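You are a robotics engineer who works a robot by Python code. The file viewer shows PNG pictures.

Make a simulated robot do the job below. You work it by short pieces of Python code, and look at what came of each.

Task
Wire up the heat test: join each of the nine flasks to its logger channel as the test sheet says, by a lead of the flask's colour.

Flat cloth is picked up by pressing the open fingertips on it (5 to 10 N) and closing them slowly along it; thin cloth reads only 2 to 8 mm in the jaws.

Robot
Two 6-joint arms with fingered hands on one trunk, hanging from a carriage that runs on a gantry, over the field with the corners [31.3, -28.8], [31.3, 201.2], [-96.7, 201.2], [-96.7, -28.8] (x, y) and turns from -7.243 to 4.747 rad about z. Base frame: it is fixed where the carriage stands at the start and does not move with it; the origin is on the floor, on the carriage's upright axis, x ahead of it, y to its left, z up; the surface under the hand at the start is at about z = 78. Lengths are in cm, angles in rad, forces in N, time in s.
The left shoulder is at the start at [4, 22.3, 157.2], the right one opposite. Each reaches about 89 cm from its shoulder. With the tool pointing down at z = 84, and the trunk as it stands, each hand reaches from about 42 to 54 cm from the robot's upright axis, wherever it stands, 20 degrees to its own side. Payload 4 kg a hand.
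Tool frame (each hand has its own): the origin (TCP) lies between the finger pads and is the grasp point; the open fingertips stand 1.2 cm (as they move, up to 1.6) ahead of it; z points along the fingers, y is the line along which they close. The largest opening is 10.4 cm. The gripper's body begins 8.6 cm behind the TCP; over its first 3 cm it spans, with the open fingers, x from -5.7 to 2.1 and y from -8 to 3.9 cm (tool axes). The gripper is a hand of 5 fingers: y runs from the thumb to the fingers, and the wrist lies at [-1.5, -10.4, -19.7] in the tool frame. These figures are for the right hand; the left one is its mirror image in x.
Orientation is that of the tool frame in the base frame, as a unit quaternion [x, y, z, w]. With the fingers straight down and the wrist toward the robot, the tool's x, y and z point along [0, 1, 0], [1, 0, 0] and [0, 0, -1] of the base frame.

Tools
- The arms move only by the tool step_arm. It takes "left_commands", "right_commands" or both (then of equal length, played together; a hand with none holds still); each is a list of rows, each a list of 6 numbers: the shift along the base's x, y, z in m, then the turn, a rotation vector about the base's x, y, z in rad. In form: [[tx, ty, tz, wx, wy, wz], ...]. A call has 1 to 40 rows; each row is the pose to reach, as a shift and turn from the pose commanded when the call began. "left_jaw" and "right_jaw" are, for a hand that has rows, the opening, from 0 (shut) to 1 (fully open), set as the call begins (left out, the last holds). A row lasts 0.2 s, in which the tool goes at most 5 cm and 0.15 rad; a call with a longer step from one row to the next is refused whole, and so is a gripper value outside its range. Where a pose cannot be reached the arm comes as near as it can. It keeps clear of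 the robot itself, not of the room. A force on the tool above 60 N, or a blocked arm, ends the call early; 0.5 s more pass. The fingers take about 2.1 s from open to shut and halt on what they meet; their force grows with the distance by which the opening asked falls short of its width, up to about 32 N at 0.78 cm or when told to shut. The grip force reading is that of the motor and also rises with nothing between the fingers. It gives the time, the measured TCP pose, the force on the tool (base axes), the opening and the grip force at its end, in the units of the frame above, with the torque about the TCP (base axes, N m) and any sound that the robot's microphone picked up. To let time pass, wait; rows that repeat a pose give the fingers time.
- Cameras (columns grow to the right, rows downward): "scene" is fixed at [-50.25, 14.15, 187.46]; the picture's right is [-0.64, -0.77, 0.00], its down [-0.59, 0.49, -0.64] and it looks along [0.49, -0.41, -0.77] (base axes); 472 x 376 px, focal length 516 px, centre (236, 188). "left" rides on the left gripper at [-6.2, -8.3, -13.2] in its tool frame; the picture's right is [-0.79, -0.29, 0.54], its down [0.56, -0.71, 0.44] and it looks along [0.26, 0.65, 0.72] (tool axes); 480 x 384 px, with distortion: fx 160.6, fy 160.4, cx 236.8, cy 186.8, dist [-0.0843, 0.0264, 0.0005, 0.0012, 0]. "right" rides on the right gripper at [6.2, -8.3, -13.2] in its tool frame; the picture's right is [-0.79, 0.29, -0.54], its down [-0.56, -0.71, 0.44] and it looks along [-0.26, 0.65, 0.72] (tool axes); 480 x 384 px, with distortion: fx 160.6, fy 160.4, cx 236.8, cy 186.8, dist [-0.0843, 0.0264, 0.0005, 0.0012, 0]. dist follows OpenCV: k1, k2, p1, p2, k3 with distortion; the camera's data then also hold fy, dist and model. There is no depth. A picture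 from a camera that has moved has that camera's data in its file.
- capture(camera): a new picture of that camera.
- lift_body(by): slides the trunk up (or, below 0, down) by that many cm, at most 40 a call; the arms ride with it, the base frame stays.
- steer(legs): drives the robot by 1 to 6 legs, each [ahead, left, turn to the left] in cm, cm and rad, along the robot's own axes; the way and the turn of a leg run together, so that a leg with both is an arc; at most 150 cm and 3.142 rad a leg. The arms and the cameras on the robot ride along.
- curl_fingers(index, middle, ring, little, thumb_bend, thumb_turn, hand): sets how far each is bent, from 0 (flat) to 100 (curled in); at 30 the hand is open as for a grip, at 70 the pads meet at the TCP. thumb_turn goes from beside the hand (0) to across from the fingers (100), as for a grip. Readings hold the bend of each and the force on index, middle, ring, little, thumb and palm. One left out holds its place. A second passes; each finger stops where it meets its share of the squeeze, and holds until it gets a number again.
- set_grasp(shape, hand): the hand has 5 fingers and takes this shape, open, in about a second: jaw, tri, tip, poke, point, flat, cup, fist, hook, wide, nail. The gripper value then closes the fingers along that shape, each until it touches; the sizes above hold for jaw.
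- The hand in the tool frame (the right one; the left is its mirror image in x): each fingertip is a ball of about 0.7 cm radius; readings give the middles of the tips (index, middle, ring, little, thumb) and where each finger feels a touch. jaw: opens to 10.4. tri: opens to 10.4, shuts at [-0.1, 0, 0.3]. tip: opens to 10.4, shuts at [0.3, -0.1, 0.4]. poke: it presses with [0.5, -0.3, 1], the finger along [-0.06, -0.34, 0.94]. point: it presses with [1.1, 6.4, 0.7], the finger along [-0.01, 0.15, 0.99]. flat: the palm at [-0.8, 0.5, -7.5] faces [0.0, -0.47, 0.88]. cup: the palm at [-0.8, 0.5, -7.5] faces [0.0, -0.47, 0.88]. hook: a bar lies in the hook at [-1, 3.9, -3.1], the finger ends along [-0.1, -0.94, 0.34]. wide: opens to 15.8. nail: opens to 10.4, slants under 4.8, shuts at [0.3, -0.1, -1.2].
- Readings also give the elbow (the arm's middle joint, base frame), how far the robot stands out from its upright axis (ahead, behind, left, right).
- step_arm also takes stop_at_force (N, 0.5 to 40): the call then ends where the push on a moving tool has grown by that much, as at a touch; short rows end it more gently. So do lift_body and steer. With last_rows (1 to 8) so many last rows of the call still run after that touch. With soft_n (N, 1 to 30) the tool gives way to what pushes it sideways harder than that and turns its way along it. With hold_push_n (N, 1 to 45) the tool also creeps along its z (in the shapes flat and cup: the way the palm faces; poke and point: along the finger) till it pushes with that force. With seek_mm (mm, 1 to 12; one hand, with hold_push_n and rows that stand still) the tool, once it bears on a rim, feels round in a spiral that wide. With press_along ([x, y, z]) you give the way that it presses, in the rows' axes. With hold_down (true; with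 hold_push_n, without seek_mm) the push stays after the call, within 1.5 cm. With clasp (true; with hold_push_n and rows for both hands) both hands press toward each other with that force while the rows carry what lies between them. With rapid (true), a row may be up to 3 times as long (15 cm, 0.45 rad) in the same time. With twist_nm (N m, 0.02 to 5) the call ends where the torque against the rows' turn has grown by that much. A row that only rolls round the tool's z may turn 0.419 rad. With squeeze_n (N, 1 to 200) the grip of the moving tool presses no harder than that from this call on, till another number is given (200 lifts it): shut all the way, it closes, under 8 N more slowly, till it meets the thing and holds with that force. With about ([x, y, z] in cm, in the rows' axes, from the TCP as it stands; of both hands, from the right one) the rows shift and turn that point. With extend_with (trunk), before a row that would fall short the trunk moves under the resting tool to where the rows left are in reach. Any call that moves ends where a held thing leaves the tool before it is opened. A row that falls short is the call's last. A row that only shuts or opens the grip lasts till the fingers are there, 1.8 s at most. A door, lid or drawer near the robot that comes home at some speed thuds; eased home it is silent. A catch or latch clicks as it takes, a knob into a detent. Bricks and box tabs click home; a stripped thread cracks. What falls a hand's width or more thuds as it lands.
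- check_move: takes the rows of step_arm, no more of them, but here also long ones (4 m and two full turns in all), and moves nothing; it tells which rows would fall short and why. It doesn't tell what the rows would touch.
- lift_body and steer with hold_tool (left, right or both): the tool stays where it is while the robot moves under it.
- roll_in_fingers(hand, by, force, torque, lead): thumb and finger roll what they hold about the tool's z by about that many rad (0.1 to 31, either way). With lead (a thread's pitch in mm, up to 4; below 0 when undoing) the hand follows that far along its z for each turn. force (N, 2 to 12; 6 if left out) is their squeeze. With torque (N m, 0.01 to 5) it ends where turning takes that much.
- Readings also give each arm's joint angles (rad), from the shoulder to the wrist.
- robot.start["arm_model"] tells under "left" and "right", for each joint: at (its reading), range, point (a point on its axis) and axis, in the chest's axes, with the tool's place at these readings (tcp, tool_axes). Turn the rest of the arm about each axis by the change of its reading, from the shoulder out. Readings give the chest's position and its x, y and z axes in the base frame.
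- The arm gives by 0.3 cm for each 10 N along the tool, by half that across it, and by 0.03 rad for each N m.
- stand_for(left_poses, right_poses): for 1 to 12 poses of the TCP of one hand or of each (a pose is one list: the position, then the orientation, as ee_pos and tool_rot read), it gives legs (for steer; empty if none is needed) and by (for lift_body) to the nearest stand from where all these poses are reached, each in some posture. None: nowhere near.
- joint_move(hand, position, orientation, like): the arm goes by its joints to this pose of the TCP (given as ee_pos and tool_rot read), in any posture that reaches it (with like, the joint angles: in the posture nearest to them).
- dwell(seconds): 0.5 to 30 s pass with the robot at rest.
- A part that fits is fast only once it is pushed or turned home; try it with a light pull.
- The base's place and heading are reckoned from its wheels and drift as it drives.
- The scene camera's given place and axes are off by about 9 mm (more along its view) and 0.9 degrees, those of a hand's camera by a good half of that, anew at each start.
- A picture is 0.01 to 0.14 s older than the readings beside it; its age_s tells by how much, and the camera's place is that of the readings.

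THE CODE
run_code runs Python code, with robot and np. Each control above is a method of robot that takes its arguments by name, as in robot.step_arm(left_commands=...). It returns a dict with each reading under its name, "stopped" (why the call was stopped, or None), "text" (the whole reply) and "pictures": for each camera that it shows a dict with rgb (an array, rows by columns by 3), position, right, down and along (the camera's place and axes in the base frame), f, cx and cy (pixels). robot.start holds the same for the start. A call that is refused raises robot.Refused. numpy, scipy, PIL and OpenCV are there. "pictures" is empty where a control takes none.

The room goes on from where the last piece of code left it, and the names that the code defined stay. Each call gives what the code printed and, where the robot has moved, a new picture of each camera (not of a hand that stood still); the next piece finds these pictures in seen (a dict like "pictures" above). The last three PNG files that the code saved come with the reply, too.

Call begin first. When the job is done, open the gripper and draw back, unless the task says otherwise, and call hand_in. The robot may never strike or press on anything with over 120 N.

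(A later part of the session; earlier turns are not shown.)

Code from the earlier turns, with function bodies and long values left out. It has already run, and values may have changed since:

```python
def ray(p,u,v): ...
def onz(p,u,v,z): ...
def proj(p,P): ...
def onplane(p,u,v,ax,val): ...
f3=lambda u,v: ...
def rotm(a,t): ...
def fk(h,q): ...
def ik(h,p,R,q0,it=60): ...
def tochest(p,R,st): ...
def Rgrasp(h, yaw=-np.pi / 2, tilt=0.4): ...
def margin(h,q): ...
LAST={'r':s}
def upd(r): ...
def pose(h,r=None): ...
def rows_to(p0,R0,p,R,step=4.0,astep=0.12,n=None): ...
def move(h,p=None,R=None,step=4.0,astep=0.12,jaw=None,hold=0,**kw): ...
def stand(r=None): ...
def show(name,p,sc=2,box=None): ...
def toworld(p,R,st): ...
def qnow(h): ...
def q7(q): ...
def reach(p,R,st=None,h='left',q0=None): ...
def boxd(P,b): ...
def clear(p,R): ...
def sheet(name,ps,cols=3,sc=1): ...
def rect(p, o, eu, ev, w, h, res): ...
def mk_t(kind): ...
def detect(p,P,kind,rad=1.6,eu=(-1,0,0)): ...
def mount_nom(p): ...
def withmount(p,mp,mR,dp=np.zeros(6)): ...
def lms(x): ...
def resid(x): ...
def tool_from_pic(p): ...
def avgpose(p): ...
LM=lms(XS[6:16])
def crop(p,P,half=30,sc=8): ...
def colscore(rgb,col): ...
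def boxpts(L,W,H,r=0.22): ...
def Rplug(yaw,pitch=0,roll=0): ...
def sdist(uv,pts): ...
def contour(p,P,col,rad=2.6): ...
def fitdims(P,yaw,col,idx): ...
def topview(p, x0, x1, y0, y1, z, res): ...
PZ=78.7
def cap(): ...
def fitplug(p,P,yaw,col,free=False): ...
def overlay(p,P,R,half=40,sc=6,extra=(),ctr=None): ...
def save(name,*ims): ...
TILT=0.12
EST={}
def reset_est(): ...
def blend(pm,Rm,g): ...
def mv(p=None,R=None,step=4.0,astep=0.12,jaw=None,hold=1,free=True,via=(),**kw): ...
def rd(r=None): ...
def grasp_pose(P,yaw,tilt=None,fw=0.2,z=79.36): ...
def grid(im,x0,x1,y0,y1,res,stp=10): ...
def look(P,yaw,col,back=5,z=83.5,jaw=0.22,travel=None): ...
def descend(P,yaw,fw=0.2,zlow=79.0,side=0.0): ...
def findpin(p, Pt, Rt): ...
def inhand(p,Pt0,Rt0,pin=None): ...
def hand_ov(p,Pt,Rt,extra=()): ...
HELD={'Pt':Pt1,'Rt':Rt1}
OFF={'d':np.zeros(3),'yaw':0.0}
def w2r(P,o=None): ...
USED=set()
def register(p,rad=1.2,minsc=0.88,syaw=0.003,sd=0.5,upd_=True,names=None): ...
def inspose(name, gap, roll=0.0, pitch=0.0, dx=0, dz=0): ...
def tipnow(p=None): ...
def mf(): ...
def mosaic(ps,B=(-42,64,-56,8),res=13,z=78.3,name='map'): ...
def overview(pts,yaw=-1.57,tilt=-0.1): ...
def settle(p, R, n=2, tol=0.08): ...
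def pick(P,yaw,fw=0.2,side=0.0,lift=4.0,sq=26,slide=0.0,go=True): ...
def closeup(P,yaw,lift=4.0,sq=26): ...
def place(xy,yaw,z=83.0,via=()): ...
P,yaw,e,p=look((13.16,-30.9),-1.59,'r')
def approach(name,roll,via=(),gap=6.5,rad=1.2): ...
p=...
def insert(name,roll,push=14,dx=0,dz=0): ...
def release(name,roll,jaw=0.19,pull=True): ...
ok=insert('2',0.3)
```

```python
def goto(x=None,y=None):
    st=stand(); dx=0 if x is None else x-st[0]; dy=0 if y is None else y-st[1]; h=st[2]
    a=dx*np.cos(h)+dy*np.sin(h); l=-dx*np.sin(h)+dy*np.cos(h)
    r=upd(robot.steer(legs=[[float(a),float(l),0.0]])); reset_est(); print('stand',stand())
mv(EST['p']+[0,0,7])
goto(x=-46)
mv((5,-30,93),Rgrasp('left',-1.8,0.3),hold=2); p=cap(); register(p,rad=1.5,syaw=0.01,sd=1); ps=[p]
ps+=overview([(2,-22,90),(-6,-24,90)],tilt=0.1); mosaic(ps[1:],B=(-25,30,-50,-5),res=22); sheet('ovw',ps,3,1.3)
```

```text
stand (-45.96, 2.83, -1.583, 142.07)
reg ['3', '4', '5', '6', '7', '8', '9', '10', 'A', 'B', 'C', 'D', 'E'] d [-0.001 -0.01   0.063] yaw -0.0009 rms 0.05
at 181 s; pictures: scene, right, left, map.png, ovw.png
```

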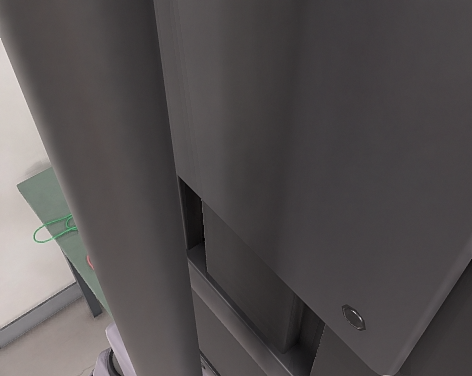

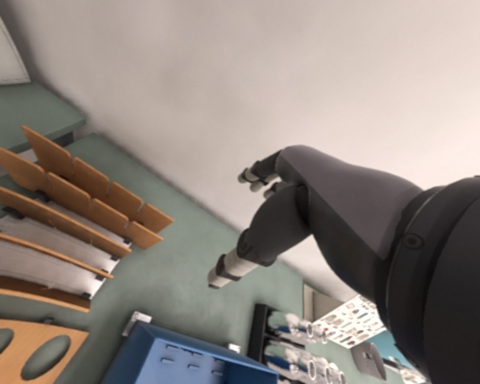

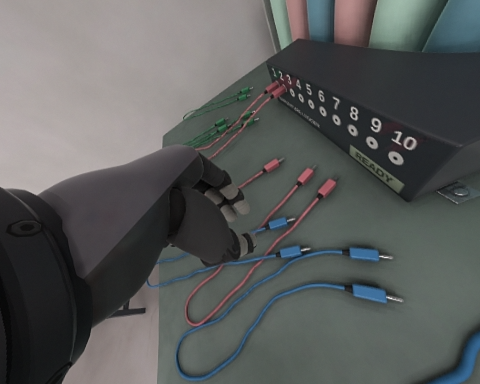

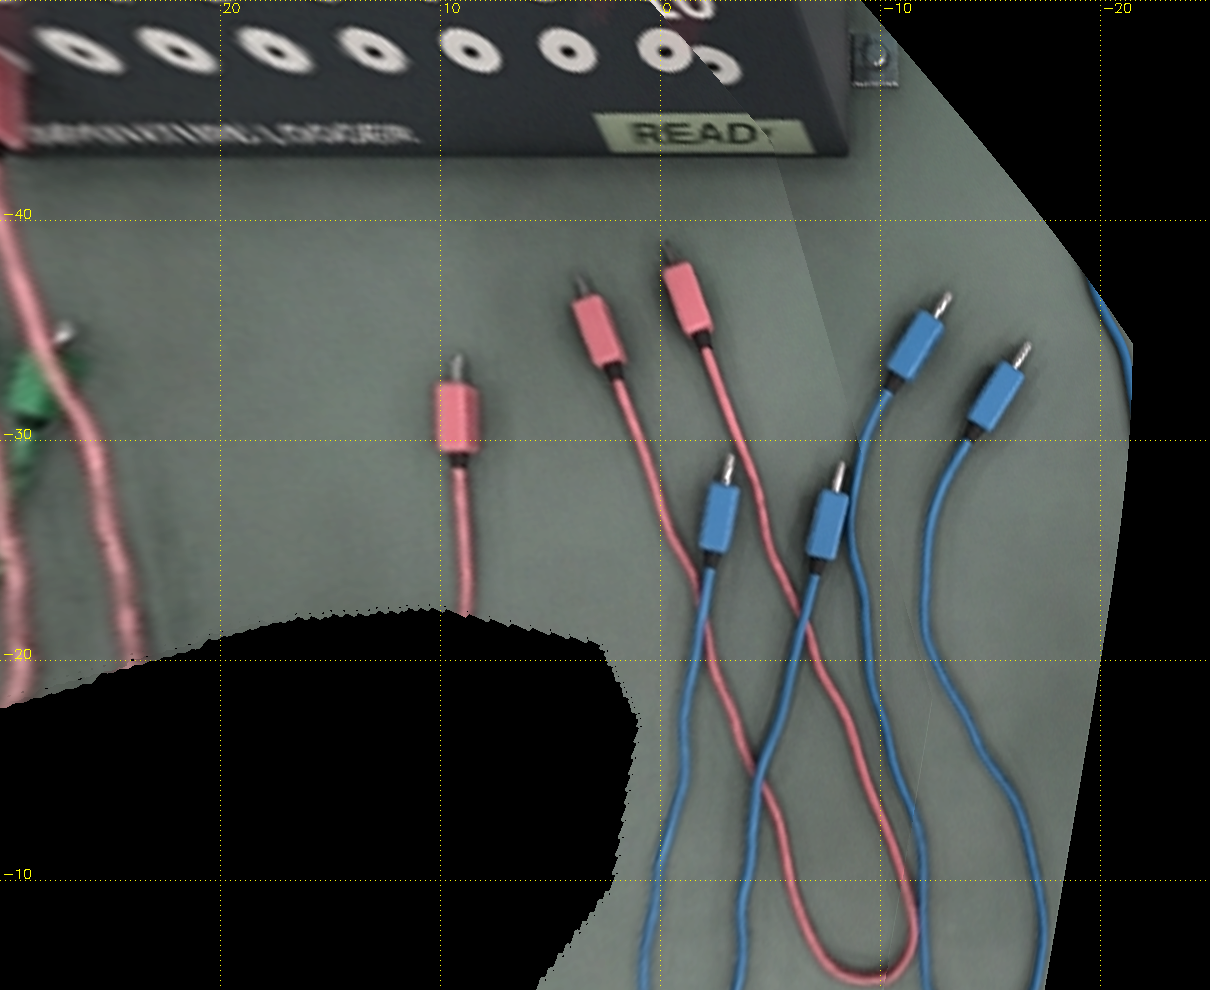

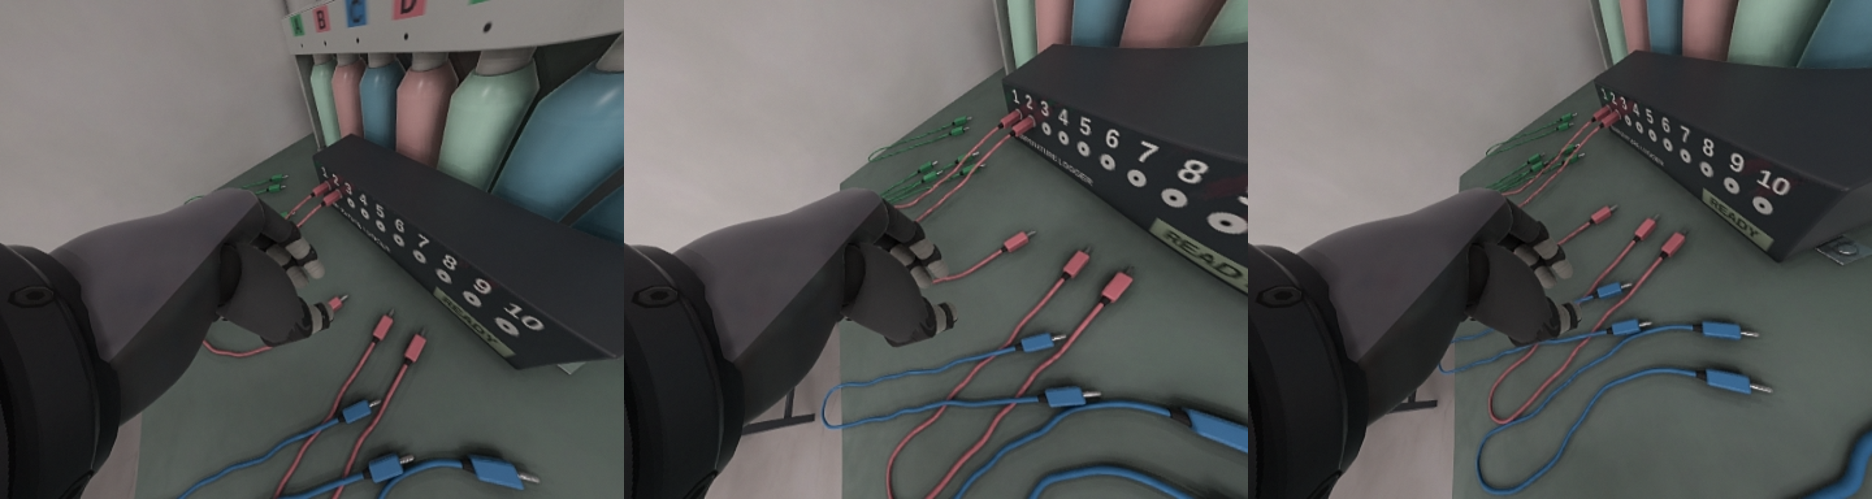

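```python
def sweep(path,yaw=-1.57,jaw=0.04,z0=84,tilt=None):
    R=Rgrasp('left',yaw,TILT if tilt is None else tilt); x,y=path[0]
    mv((x,y,z0),R,jaw=jaw,hold=2); mv((x,y,80.4),R,step=1.2,stop_at_force=3)
    r=mv((x,y,79.0),R,step=0.2,stop_at_force=2.5,hold=0); z=cap()['tp'][2]; print('down',z,r.get('left_touch'))
    z=EST['p'][2]+0.08
    r=mv((*path[-1],z),R,step=0.5,via=[((x,y,z),R)]+[((a,b,z),R) for a,b in path[1:-1]],stop_at_force=5); rd()
    mv(EST['p']+[0,0,4.5],step=1)
sweep([(-1.0,-30.3),(1.3,-28.3),(1.2,-24.5)])
P,yaw,e,p=look((-2.6,-26.5),-1.74,'b'); mosaic([p],B=(-15,15,-42,-18),res=30)
```

```text
STOPPED: stopped in row 8 (left hand): the force on the tool changed by as much as was asked; the commanded pose now lies on the row's line, as far along as the tool got
down 79.37124058191014 [None, [1.41, 0.6, 1.23], None, None, None]
t 190.1 pos [1.21, -24.6, 79.3] F [-0.2, 0.5, 0.1] T [0.03, -0.02, -0.02] w 0.36 ff [0.0, 0.0, 0.1, 0.0, 0.1, 0.0] []
plug [ -2.747 -26.391  78.7  ] -1.728 (0.12, 0.88)
at 193 s; pictures: scene, left, ov.png, map.png
```

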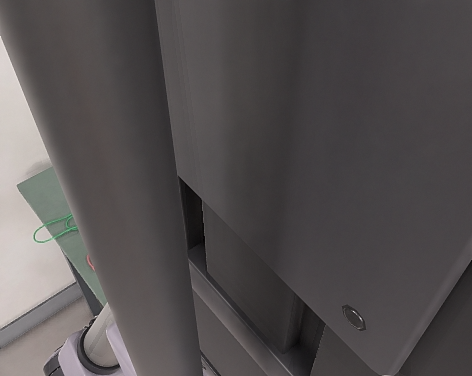

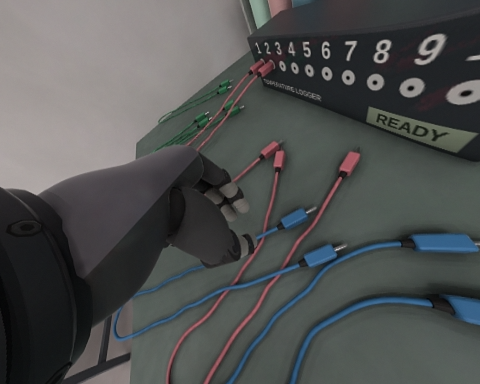

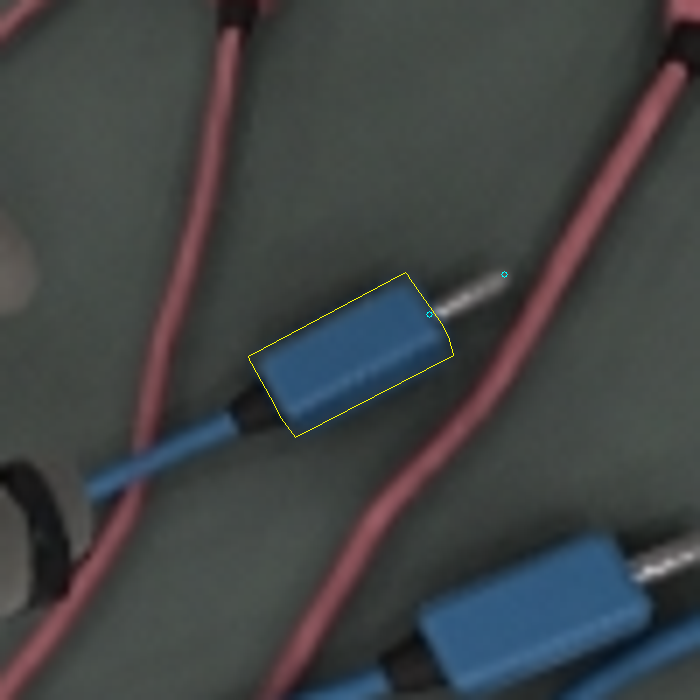

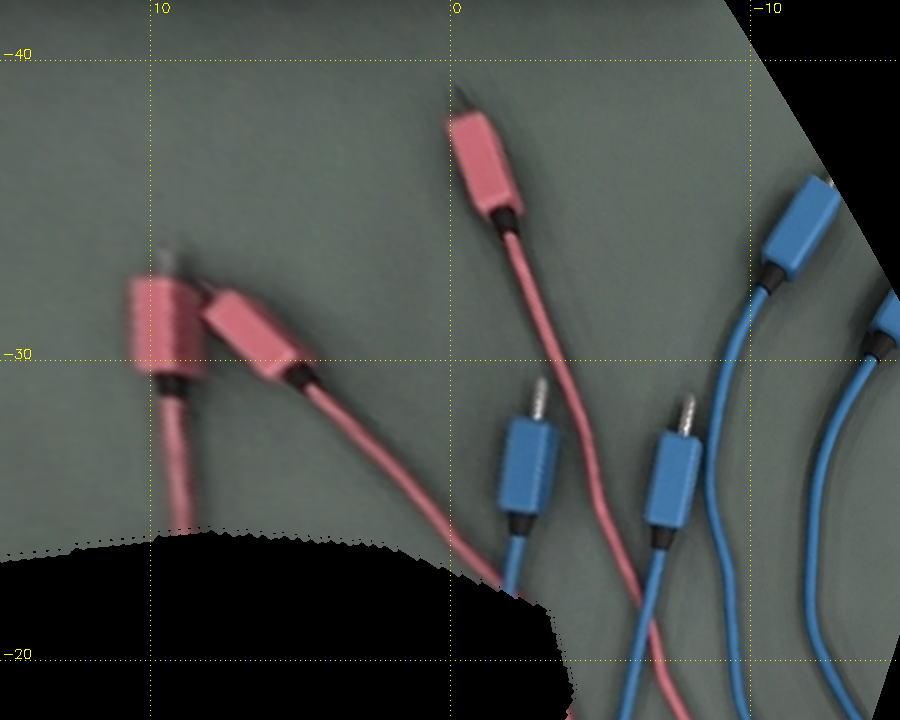

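```python
ok=pick(P,yaw,fw=0.28); print(ok)
if ok: p=approach('3',0.3,via=[((0,-27,87),None),((15,-29,88),None)])
```

```text
STOPPED: stopped in row 9 (left hand): the force on the tool changed by as much as was asked; the commanded pose now lies on the row's line, as far along as the tool got
down at [ -2.642 -26.161  79.518] err [-0.055  0.008 -0.153] None
t 199.6 pos [-2.56, -26.11, 83.4] F [0.1, -0.1, 0.7] T [-0.01, -0.03, 0.03] w 0.25 ff [12.7, 13.9, 0.1, 0.0, 26.6, 0.0] []
[[-0.62, 0.96, 0.41], [1.03, 0.88, 0.47], [2.73, -0.51, -6.5], [4.27, -0.76, -7.09], [0.16, -1.38, 0.33]] [[-0.71, 0.49, 0.42], [0.93, 0.49, 0.36], None, None, [0.11, -0.86, 0.42]]
inhand d [-0.047 -0.172  0.064  0.058  0.02 ] res [ 0.1  0.2  0.2  0.6  0.3  1.2 -0.3  0.6  0.6] pin ref 35 tip [-3.004 -0.023  1.097]
False
at 200 s; pictures: scene, left, held.png
```

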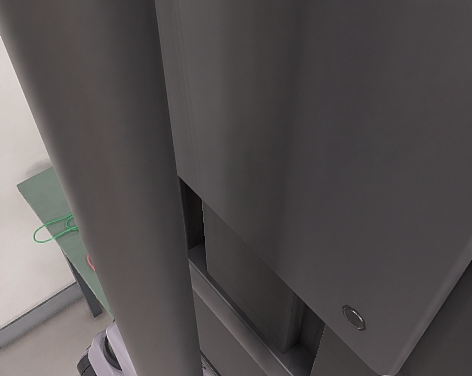

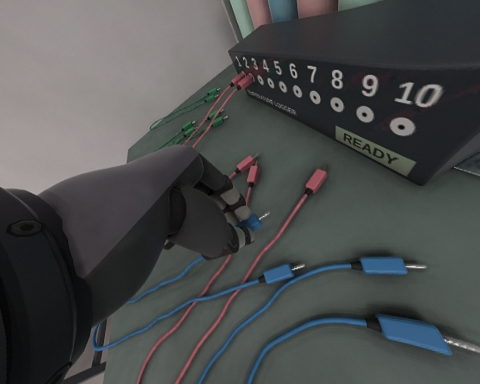

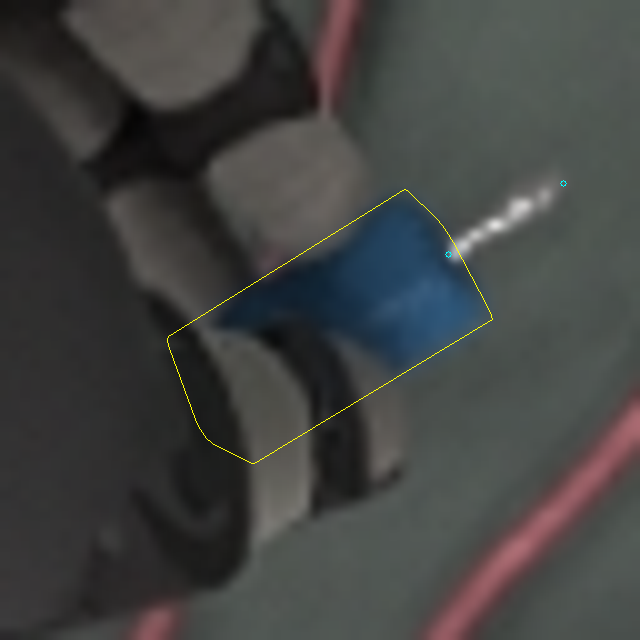

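```python
r=upd(robot.dwell(seconds=1)); rd(); print(r['left_fingertips'],r['left_touch'],r['left_bend'])
p=cap(); save('held',hand_ov(p,HELD['Pt'],HELD['Rt']))
mosaic([p],B=(-15,30,-42,-5),res=20)
```

```text
t 200.7 pos [-2.55, -26.13, 83.4] F [0.0, 0.1, -0.8] T [0.03, 0.0, 0.01] w 0.25 ff [12.7, 13.9, 0.1, 0.0, 26.6, 0.1] []
[[-0.62, 0.96, 0.41], [1.03, 0.88, 0.47], [2.73, -0.51, -6.5], [4.27, -0.76, -7.09], [0.16, -1.38, 0.33]] [[-0.67, 0.49, 0.39], [1.02, 0.39, 0.43], None, None, [0.04, -0.75, 0.39]] [69.0, 68.0, 100.0, 100.0, 68.0, 100.0]
at 201 s; pictures: scene, held.png, map.png
```

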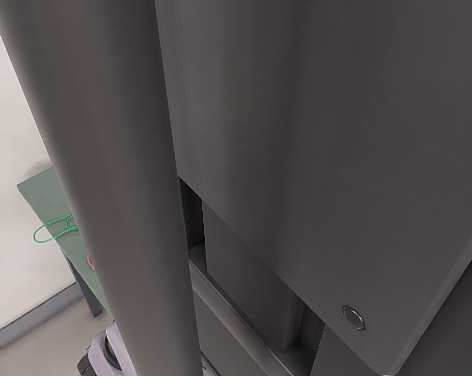

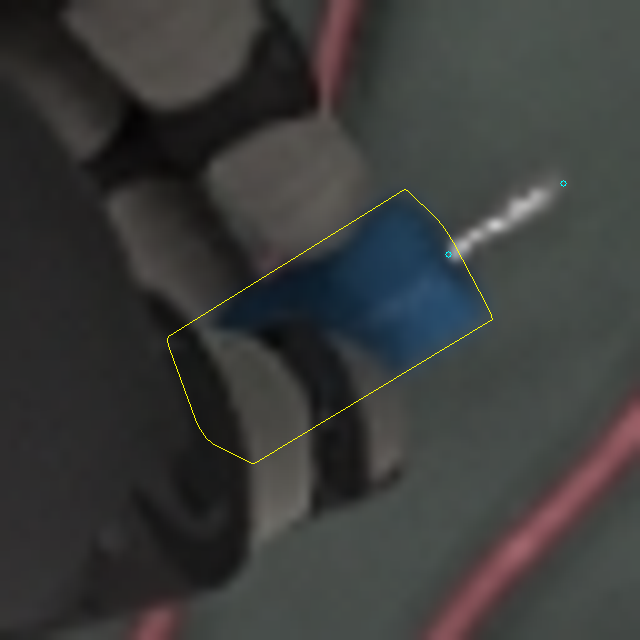

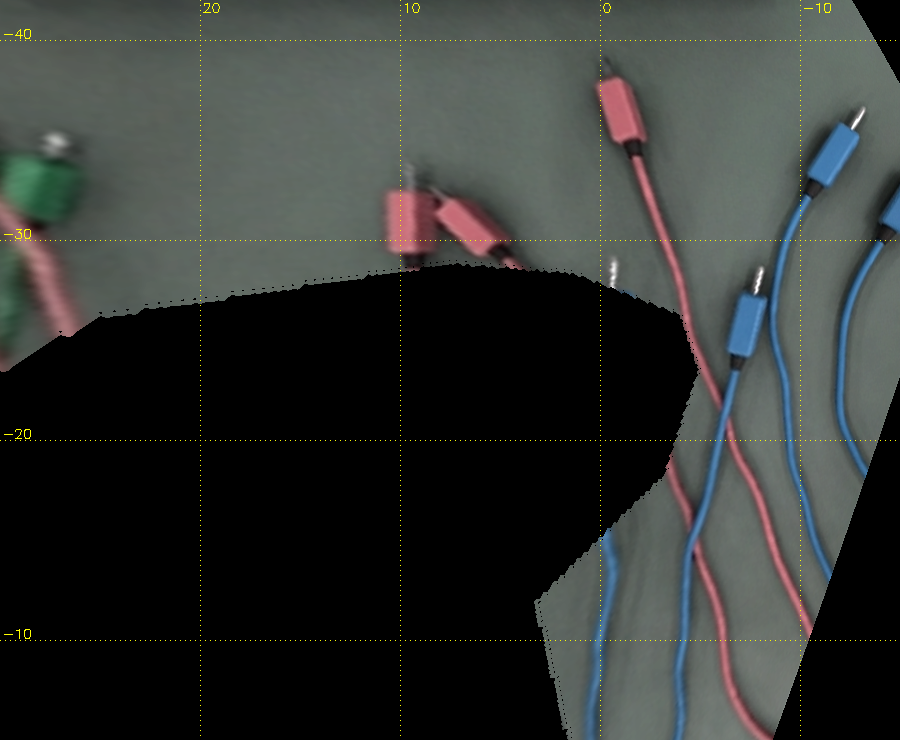

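```python
place((15,-32),-1.35,z=85,via=[((0,-27,86),None)])
P,yaw,e,p=look((15,-32.3),-1.35,'b'); mosaic([p],B=(-5,30,-42,-15),res=25)
```

```text
STOPPED: stopped in row 6 (left hand): the force on the tool changed by as much as was asked; the commanded pose now lies on the row's line, as far along as the tool got
t 206.2 pos [15.05, -32.02, 79.53] F [0.3, 0.3, 2.1] T [0.03, -0.02, -0.03] w 0.25 ff [12.4, 14.3, 0.0, 0.0, 27.1, 0.1] []
plug [ 14.988 -32.312  78.7  ] -1.298 (0.13, 0.9)
at 211 s; pictures: scene, left, ov.png, map.png
```

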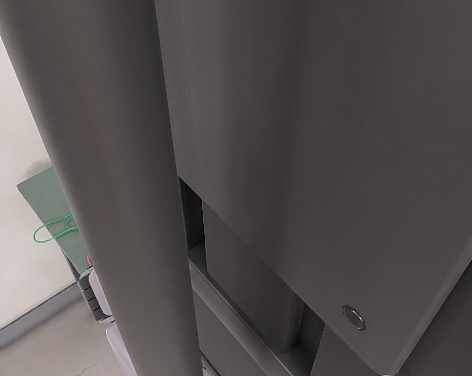

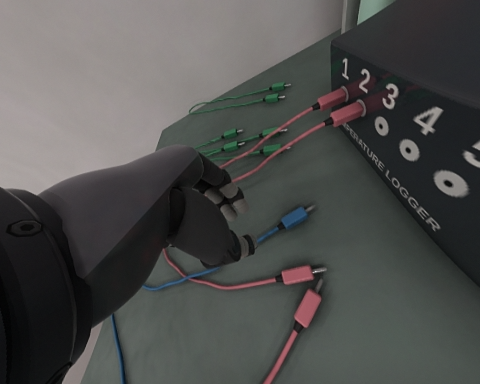

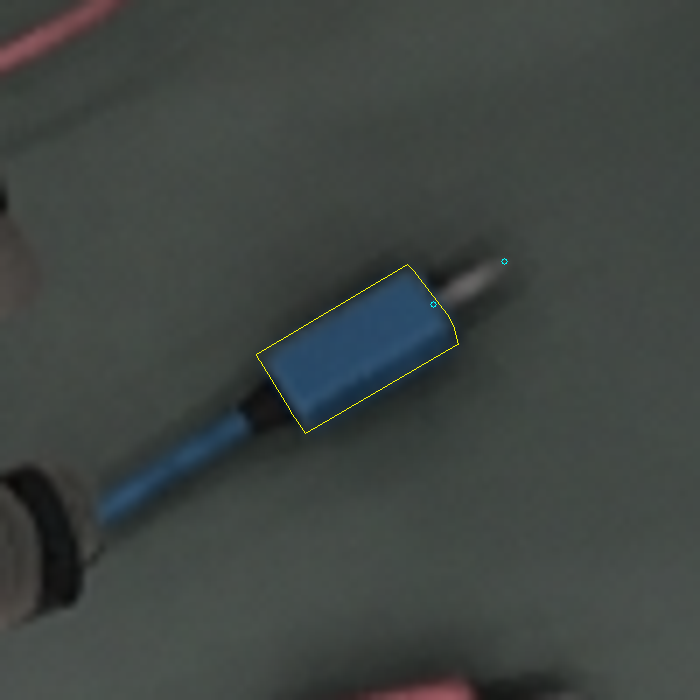

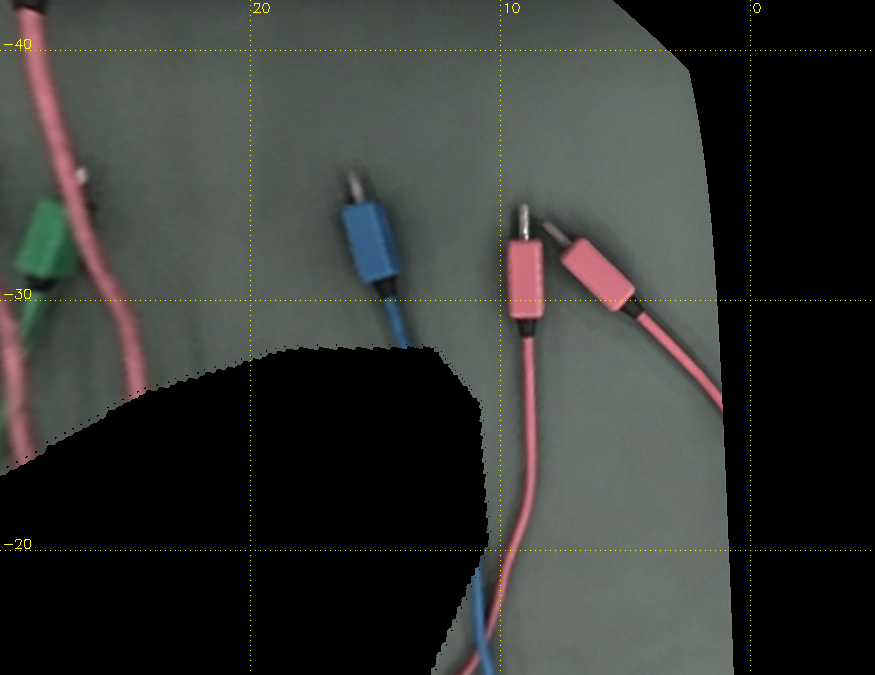

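```python
ok=pick(P,yaw,fw=0.28); print(ok)
if ok: p=approach('3',0.3)
```

```text
STOPPED: stopped in row 9 (left hand): the force on the tool changed by as much as was asked; the commanded pose now lies on the row's line, as far along as the tool got
down at [ 15.063 -32.045  79.39 ] err [-0.046  0.084 -0.025] [None, [1.43, 1.61, 1.12], None, None, None]
t 217.6 pos [15.19, -32.05, 83.34] F [0.4, -0.2, 0.1] T [-0.03, 0.0, 0.03] w 0.76 ff [12.5, 11.6, 0.0, 0.1, 24.1, 0.0] []
[[-0.59, 1.04, 0.41], [1.1, 0.97, 0.42], [2.73, -0.46, -6.48], [4.31, -0.84, -7.11], [0.01, -1.21, 0.2]] [[-0.66, 0.6, 0.23], [1.04, 0.66, 0.25], None, None, [-0.02, -0.74, 0.15]]
inhand d [-0.005  0.052  0.061  0.049  0.016] res [-0.  -0.1  0.4  0.6  0.2  1.  -0.   0.6  0.4] pin ref 35 tip [-3.049  0.072  0.924]
True
reg ['3', '4', '5'] d [ 0.103 -0.003  0.021] yaw 0.0001 rms 0.04
t 219.3 pos [18.77, -33.11, 84.81] F [-0.5, -0.2, -0.4] T [0.03, 0.0, 0.01] w 0.74 ff [12.3, 11.2, 0.0, 0.1, 23.7, 0.1] []
at 219 s; pictures: scene, left, held.png, app.png
```

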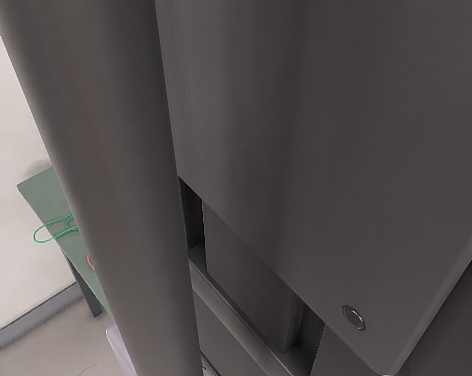

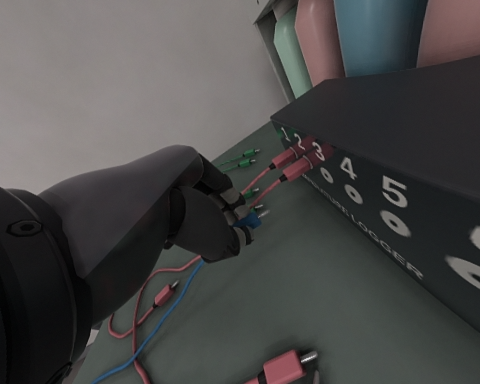

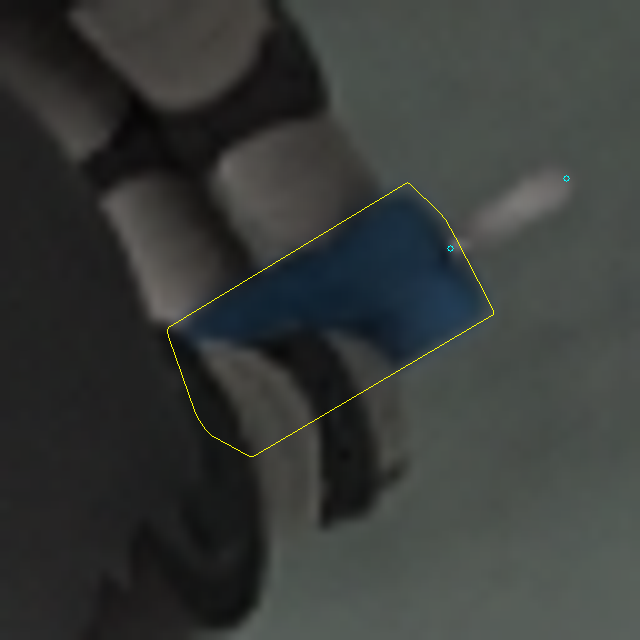

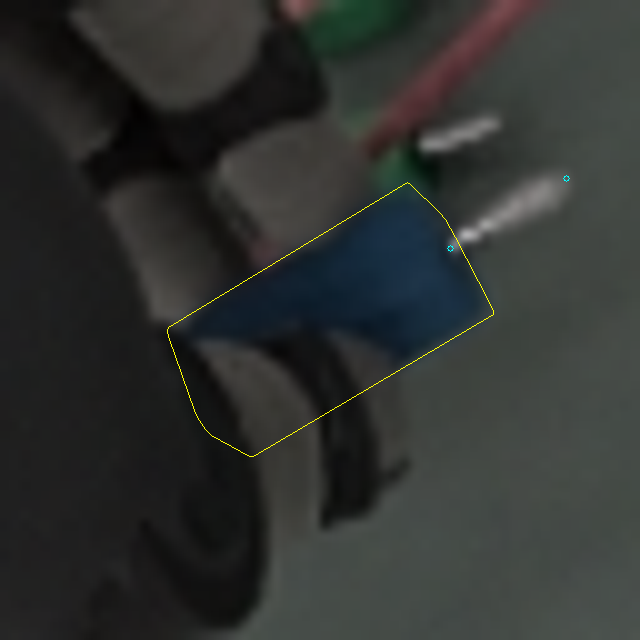

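```python
ok=insert('3',0.3); print(ok)
if ok and release('3',0.3):
    mv(EST['p']+[0,0,7])
    ps=overview([(20,-22,92),(8,-20,94)],tilt=0.1); sheet('ovw',ps,2,1.9)
```

```text
tip-socket [-0.017  0.631 -0.054]
STOPPED: stopped in row 12 (left hand): the force on the tool changed by as much as was asked; the commanded pose now lies on the row's line, as far along as the tool got
touch at [-0.065 -0.584 -0.062] [[-0.76, 0.59, 0.26], [1.02, 0.49, 0.31], None, None, [0.0, -0.7, 0.22]]
STOPPED: stopped in row 4 (left hand): it sank and bears again, or is held from two sides; the commanded pose is now the measured one
end at [-0.033 -1.485 -0.037] heard None snap ['heard: snap'] [-0.98  6.52  1.37]
t 231.5 pos [18.74, -41.27, 84.86] F [-1.8, 5.2, -0.1] T [0.0, 0.03, -0.03] w 0.75 ff [12.5, 11.3, 0.0, 0.0, 25.2, 0.1] [('heard', 'snap')]
True
pull -3.0 moved [ 0.    0.27 -0.08] None
press 4.3 None
t 238.4 pos [18.84, -41.3, 84.93] F [0.6, 1.7, 0.6] T [-0.05, -0.01, 0.08] w 1.94 ff [1.7, 0.0, 0.0, 0.0, 0.0, 0.1] []
reg ['4', '5', 'A'] d [-0.046 -0.097  0.091] yaw 0.0002 rms 0.03
skip (8, -20, 94) 0.0
at 247 s; pictures: scene, left, seat.png, ovw.png
```

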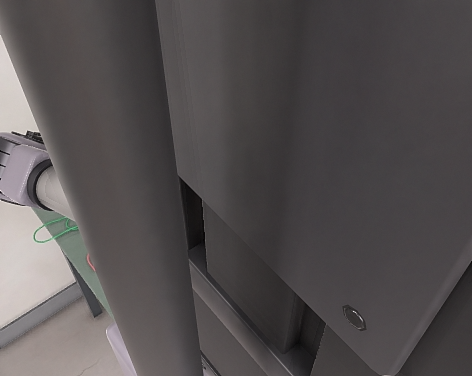

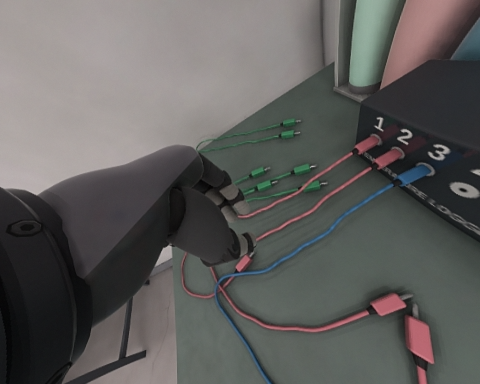

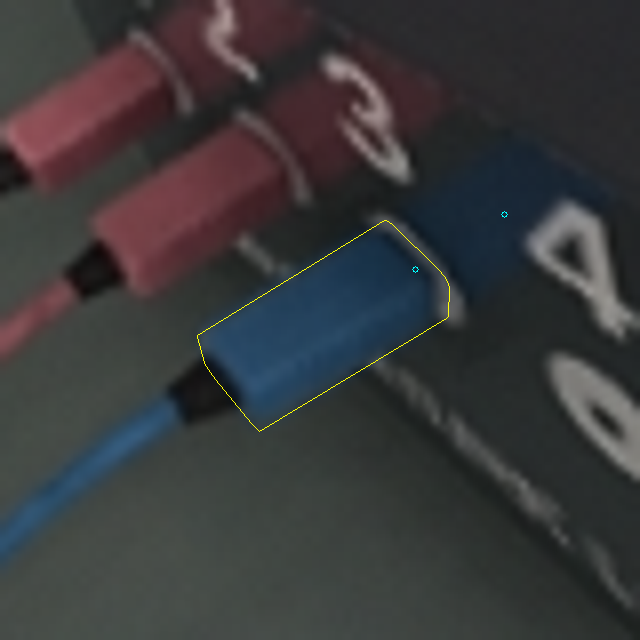

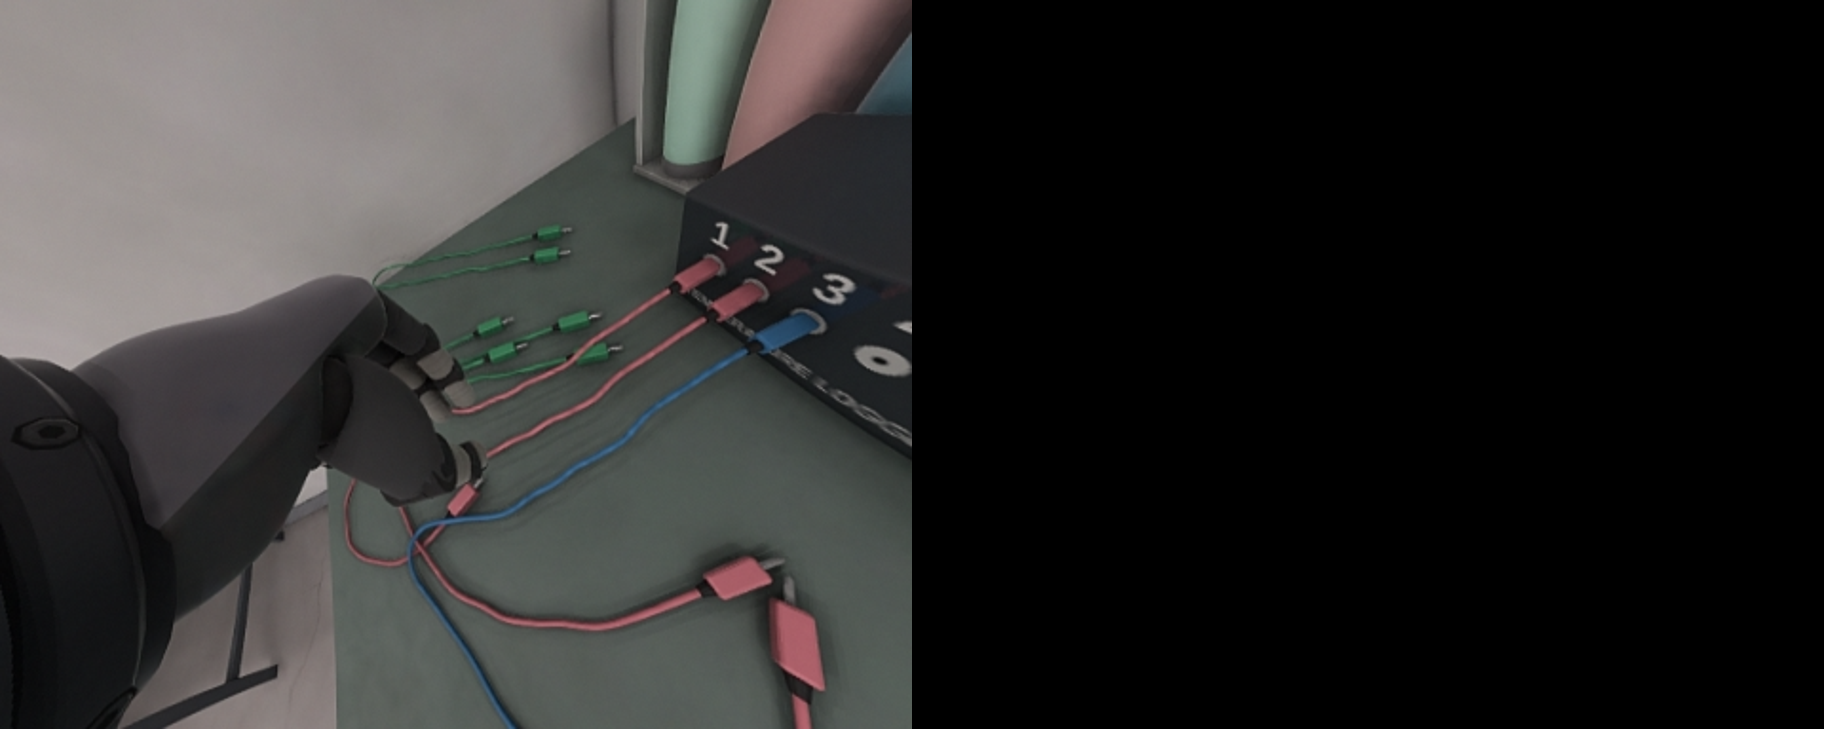

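```python
mv((12,-32,95),Rgrasp('left',-1.57,TILT))
goto(x=-22,y=14)
p=cap(); register(p,rad=1.5,syaw=0.01,sd=1)
ps=overview([(38,-18,92),(38,-6,88),(40,2,86),(27,-3,88)],tilt=0.1); mosaic(ps,B=(5,62,-45,8),res=20); sheet('ovw',ps,2,1.5)
```

```text
stand (-21.83, 14.01, -1.587, 142.2)
no landmarks
at 255 s; pictures: scene, right, left, map.png, ovw.png
```

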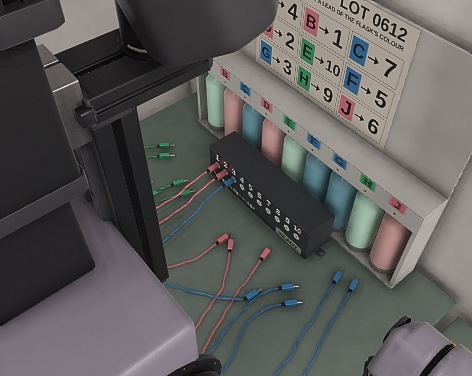

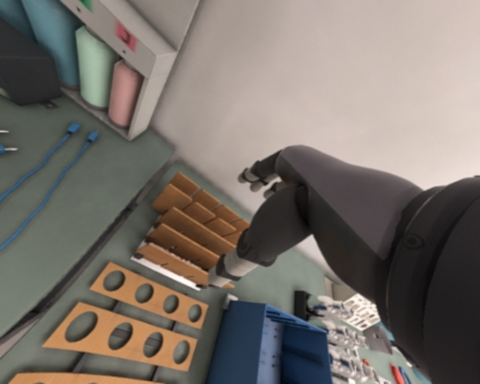

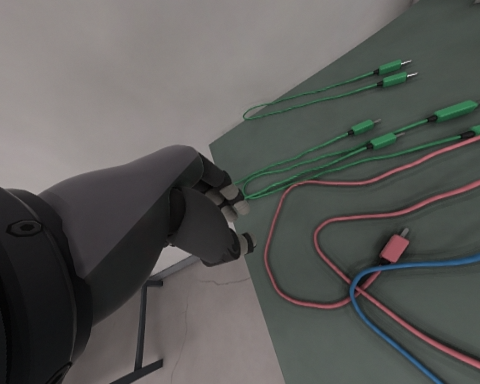

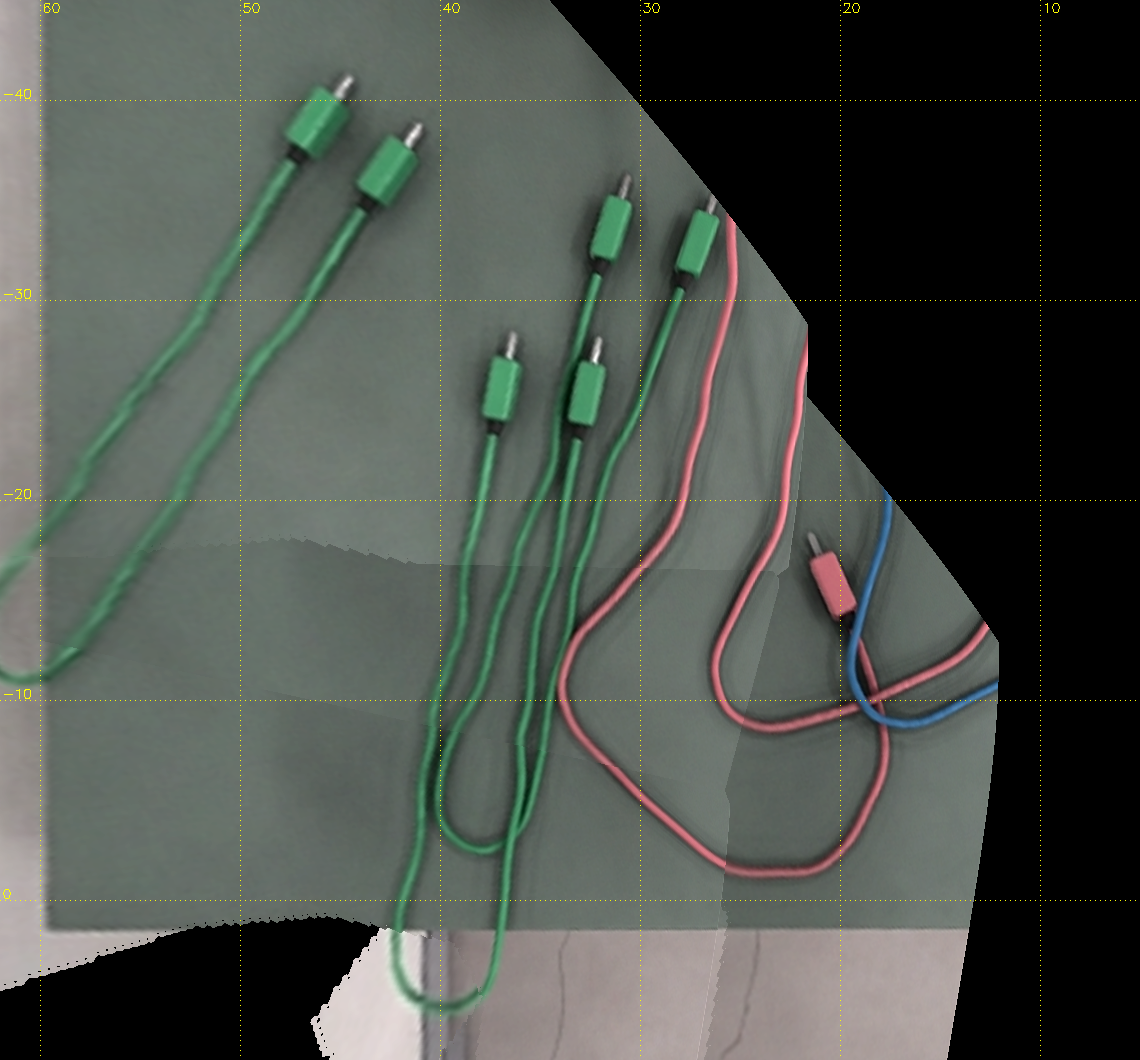

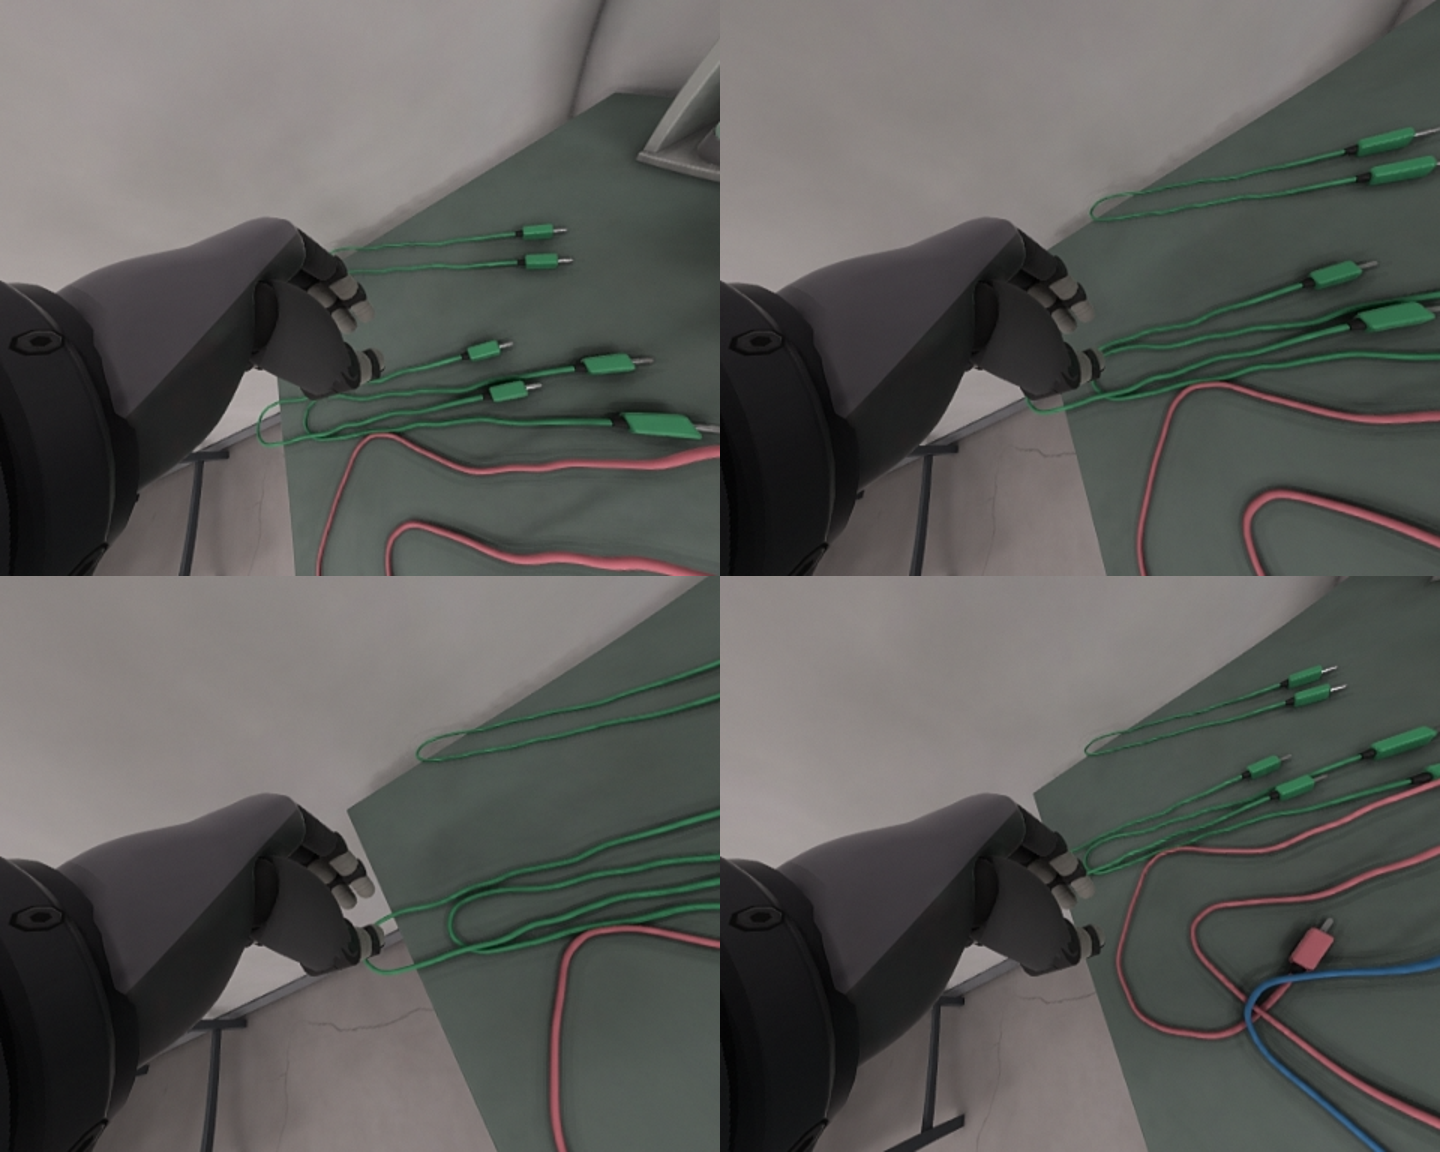

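```python
mv((36,-20,95),Rgrasp('left',-1.7,TILT),via=[((30,-10,90),None)])
goto(x=-32,y=3)
mv((22,-31,93),Rgrasp('left',-1.8,0.3),hold=2); p=cap(); register(p,rad=1.5,syaw=0.01,sd=1)
P,yaw,e,p=look((27.1,-32.8),-1.87,'g',back=4,z=86.5)
```

```text
stand (-31.94, 3.03, -1.589, 142.23)
reg ['4', '5', '6', 'A', 'B', 'C'] d [0.035 0.003 0.037] yaw -0.0004 rms 0.04
Traceback (most recent call last):
  File "code21", line 10, in look
    p=cap(); P1,y1,e=fitplug(p,P,yaw,col); print('plug',P1,round(y1,3),e)
                     ~~~~~~~^^^^^^^^^^^^^
  File "code17", line 11, in fitplug
    so=least_squares(f,[P[0],P[1],yaw],loss='cauchy',f_scale=1.5)
  File "code17", line 10, in f
    def f(x): return sdist(proj(p,B0@Rplug(x[2]).T+[x[0],x[1],P[2]]),c)
                     ~~~~~^^^^^^^^^^^^^^^^^^^^^^^^^^^^^^^^^^^^^^^^^^^^^
  File "code15", line 15, in sdist
    h=ConvexHull(uv); return (pts@h.equations[:,:2].T+h.equations[:,2]).max(1)
                              ~~~^~~~~~~~~~~~~~~~~~~~
ValueError: matmul: Input operand 0 does not have enough dimensions (has 0, gufunc core with signature (n?,k),(k,m?)->(n?,m?) requires 1)
at 262 s; pictures: scene, right, left
```

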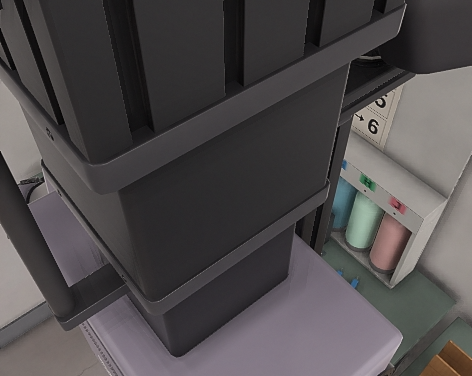

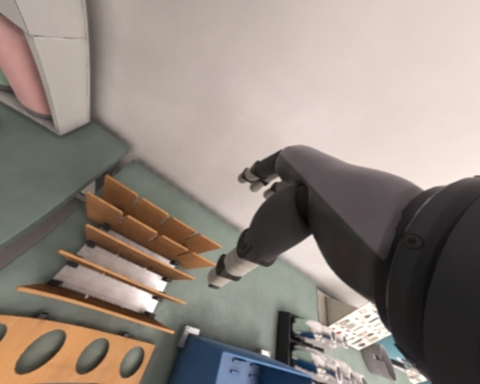

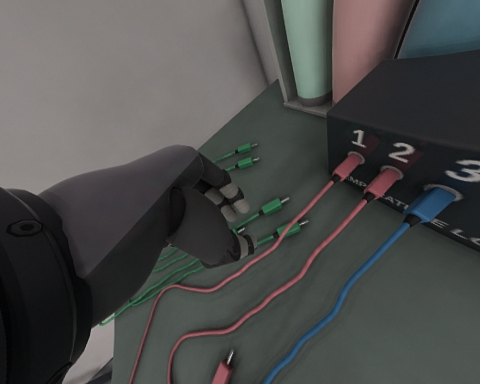

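```python
mv((37,-30,85),Rgrasp('left',-1.87,TILT),hold=3); p=cap()
P,yaw,e=fitplug(p,np.array([27.1,-32.8,PZ]),-1.87,'g'); print(P,yaw,e)
Pa,ya,e=fitplug(p,np.array([31.5,-33.5,PZ]),-1.87,'g'); print(Pa,ya,e)
save('ov',overlay(p,P,Rplug(yaw),50,7))
```

```text
[ 27.247 -32.622  78.7  ] -1.9210386828801806 (0.13, 0.91)
[ 31.466 -33.339  78.7  ] -1.8712606141873904 (0.26, 0.88)
at 263 s; pictures: scene, left, ov.png
```

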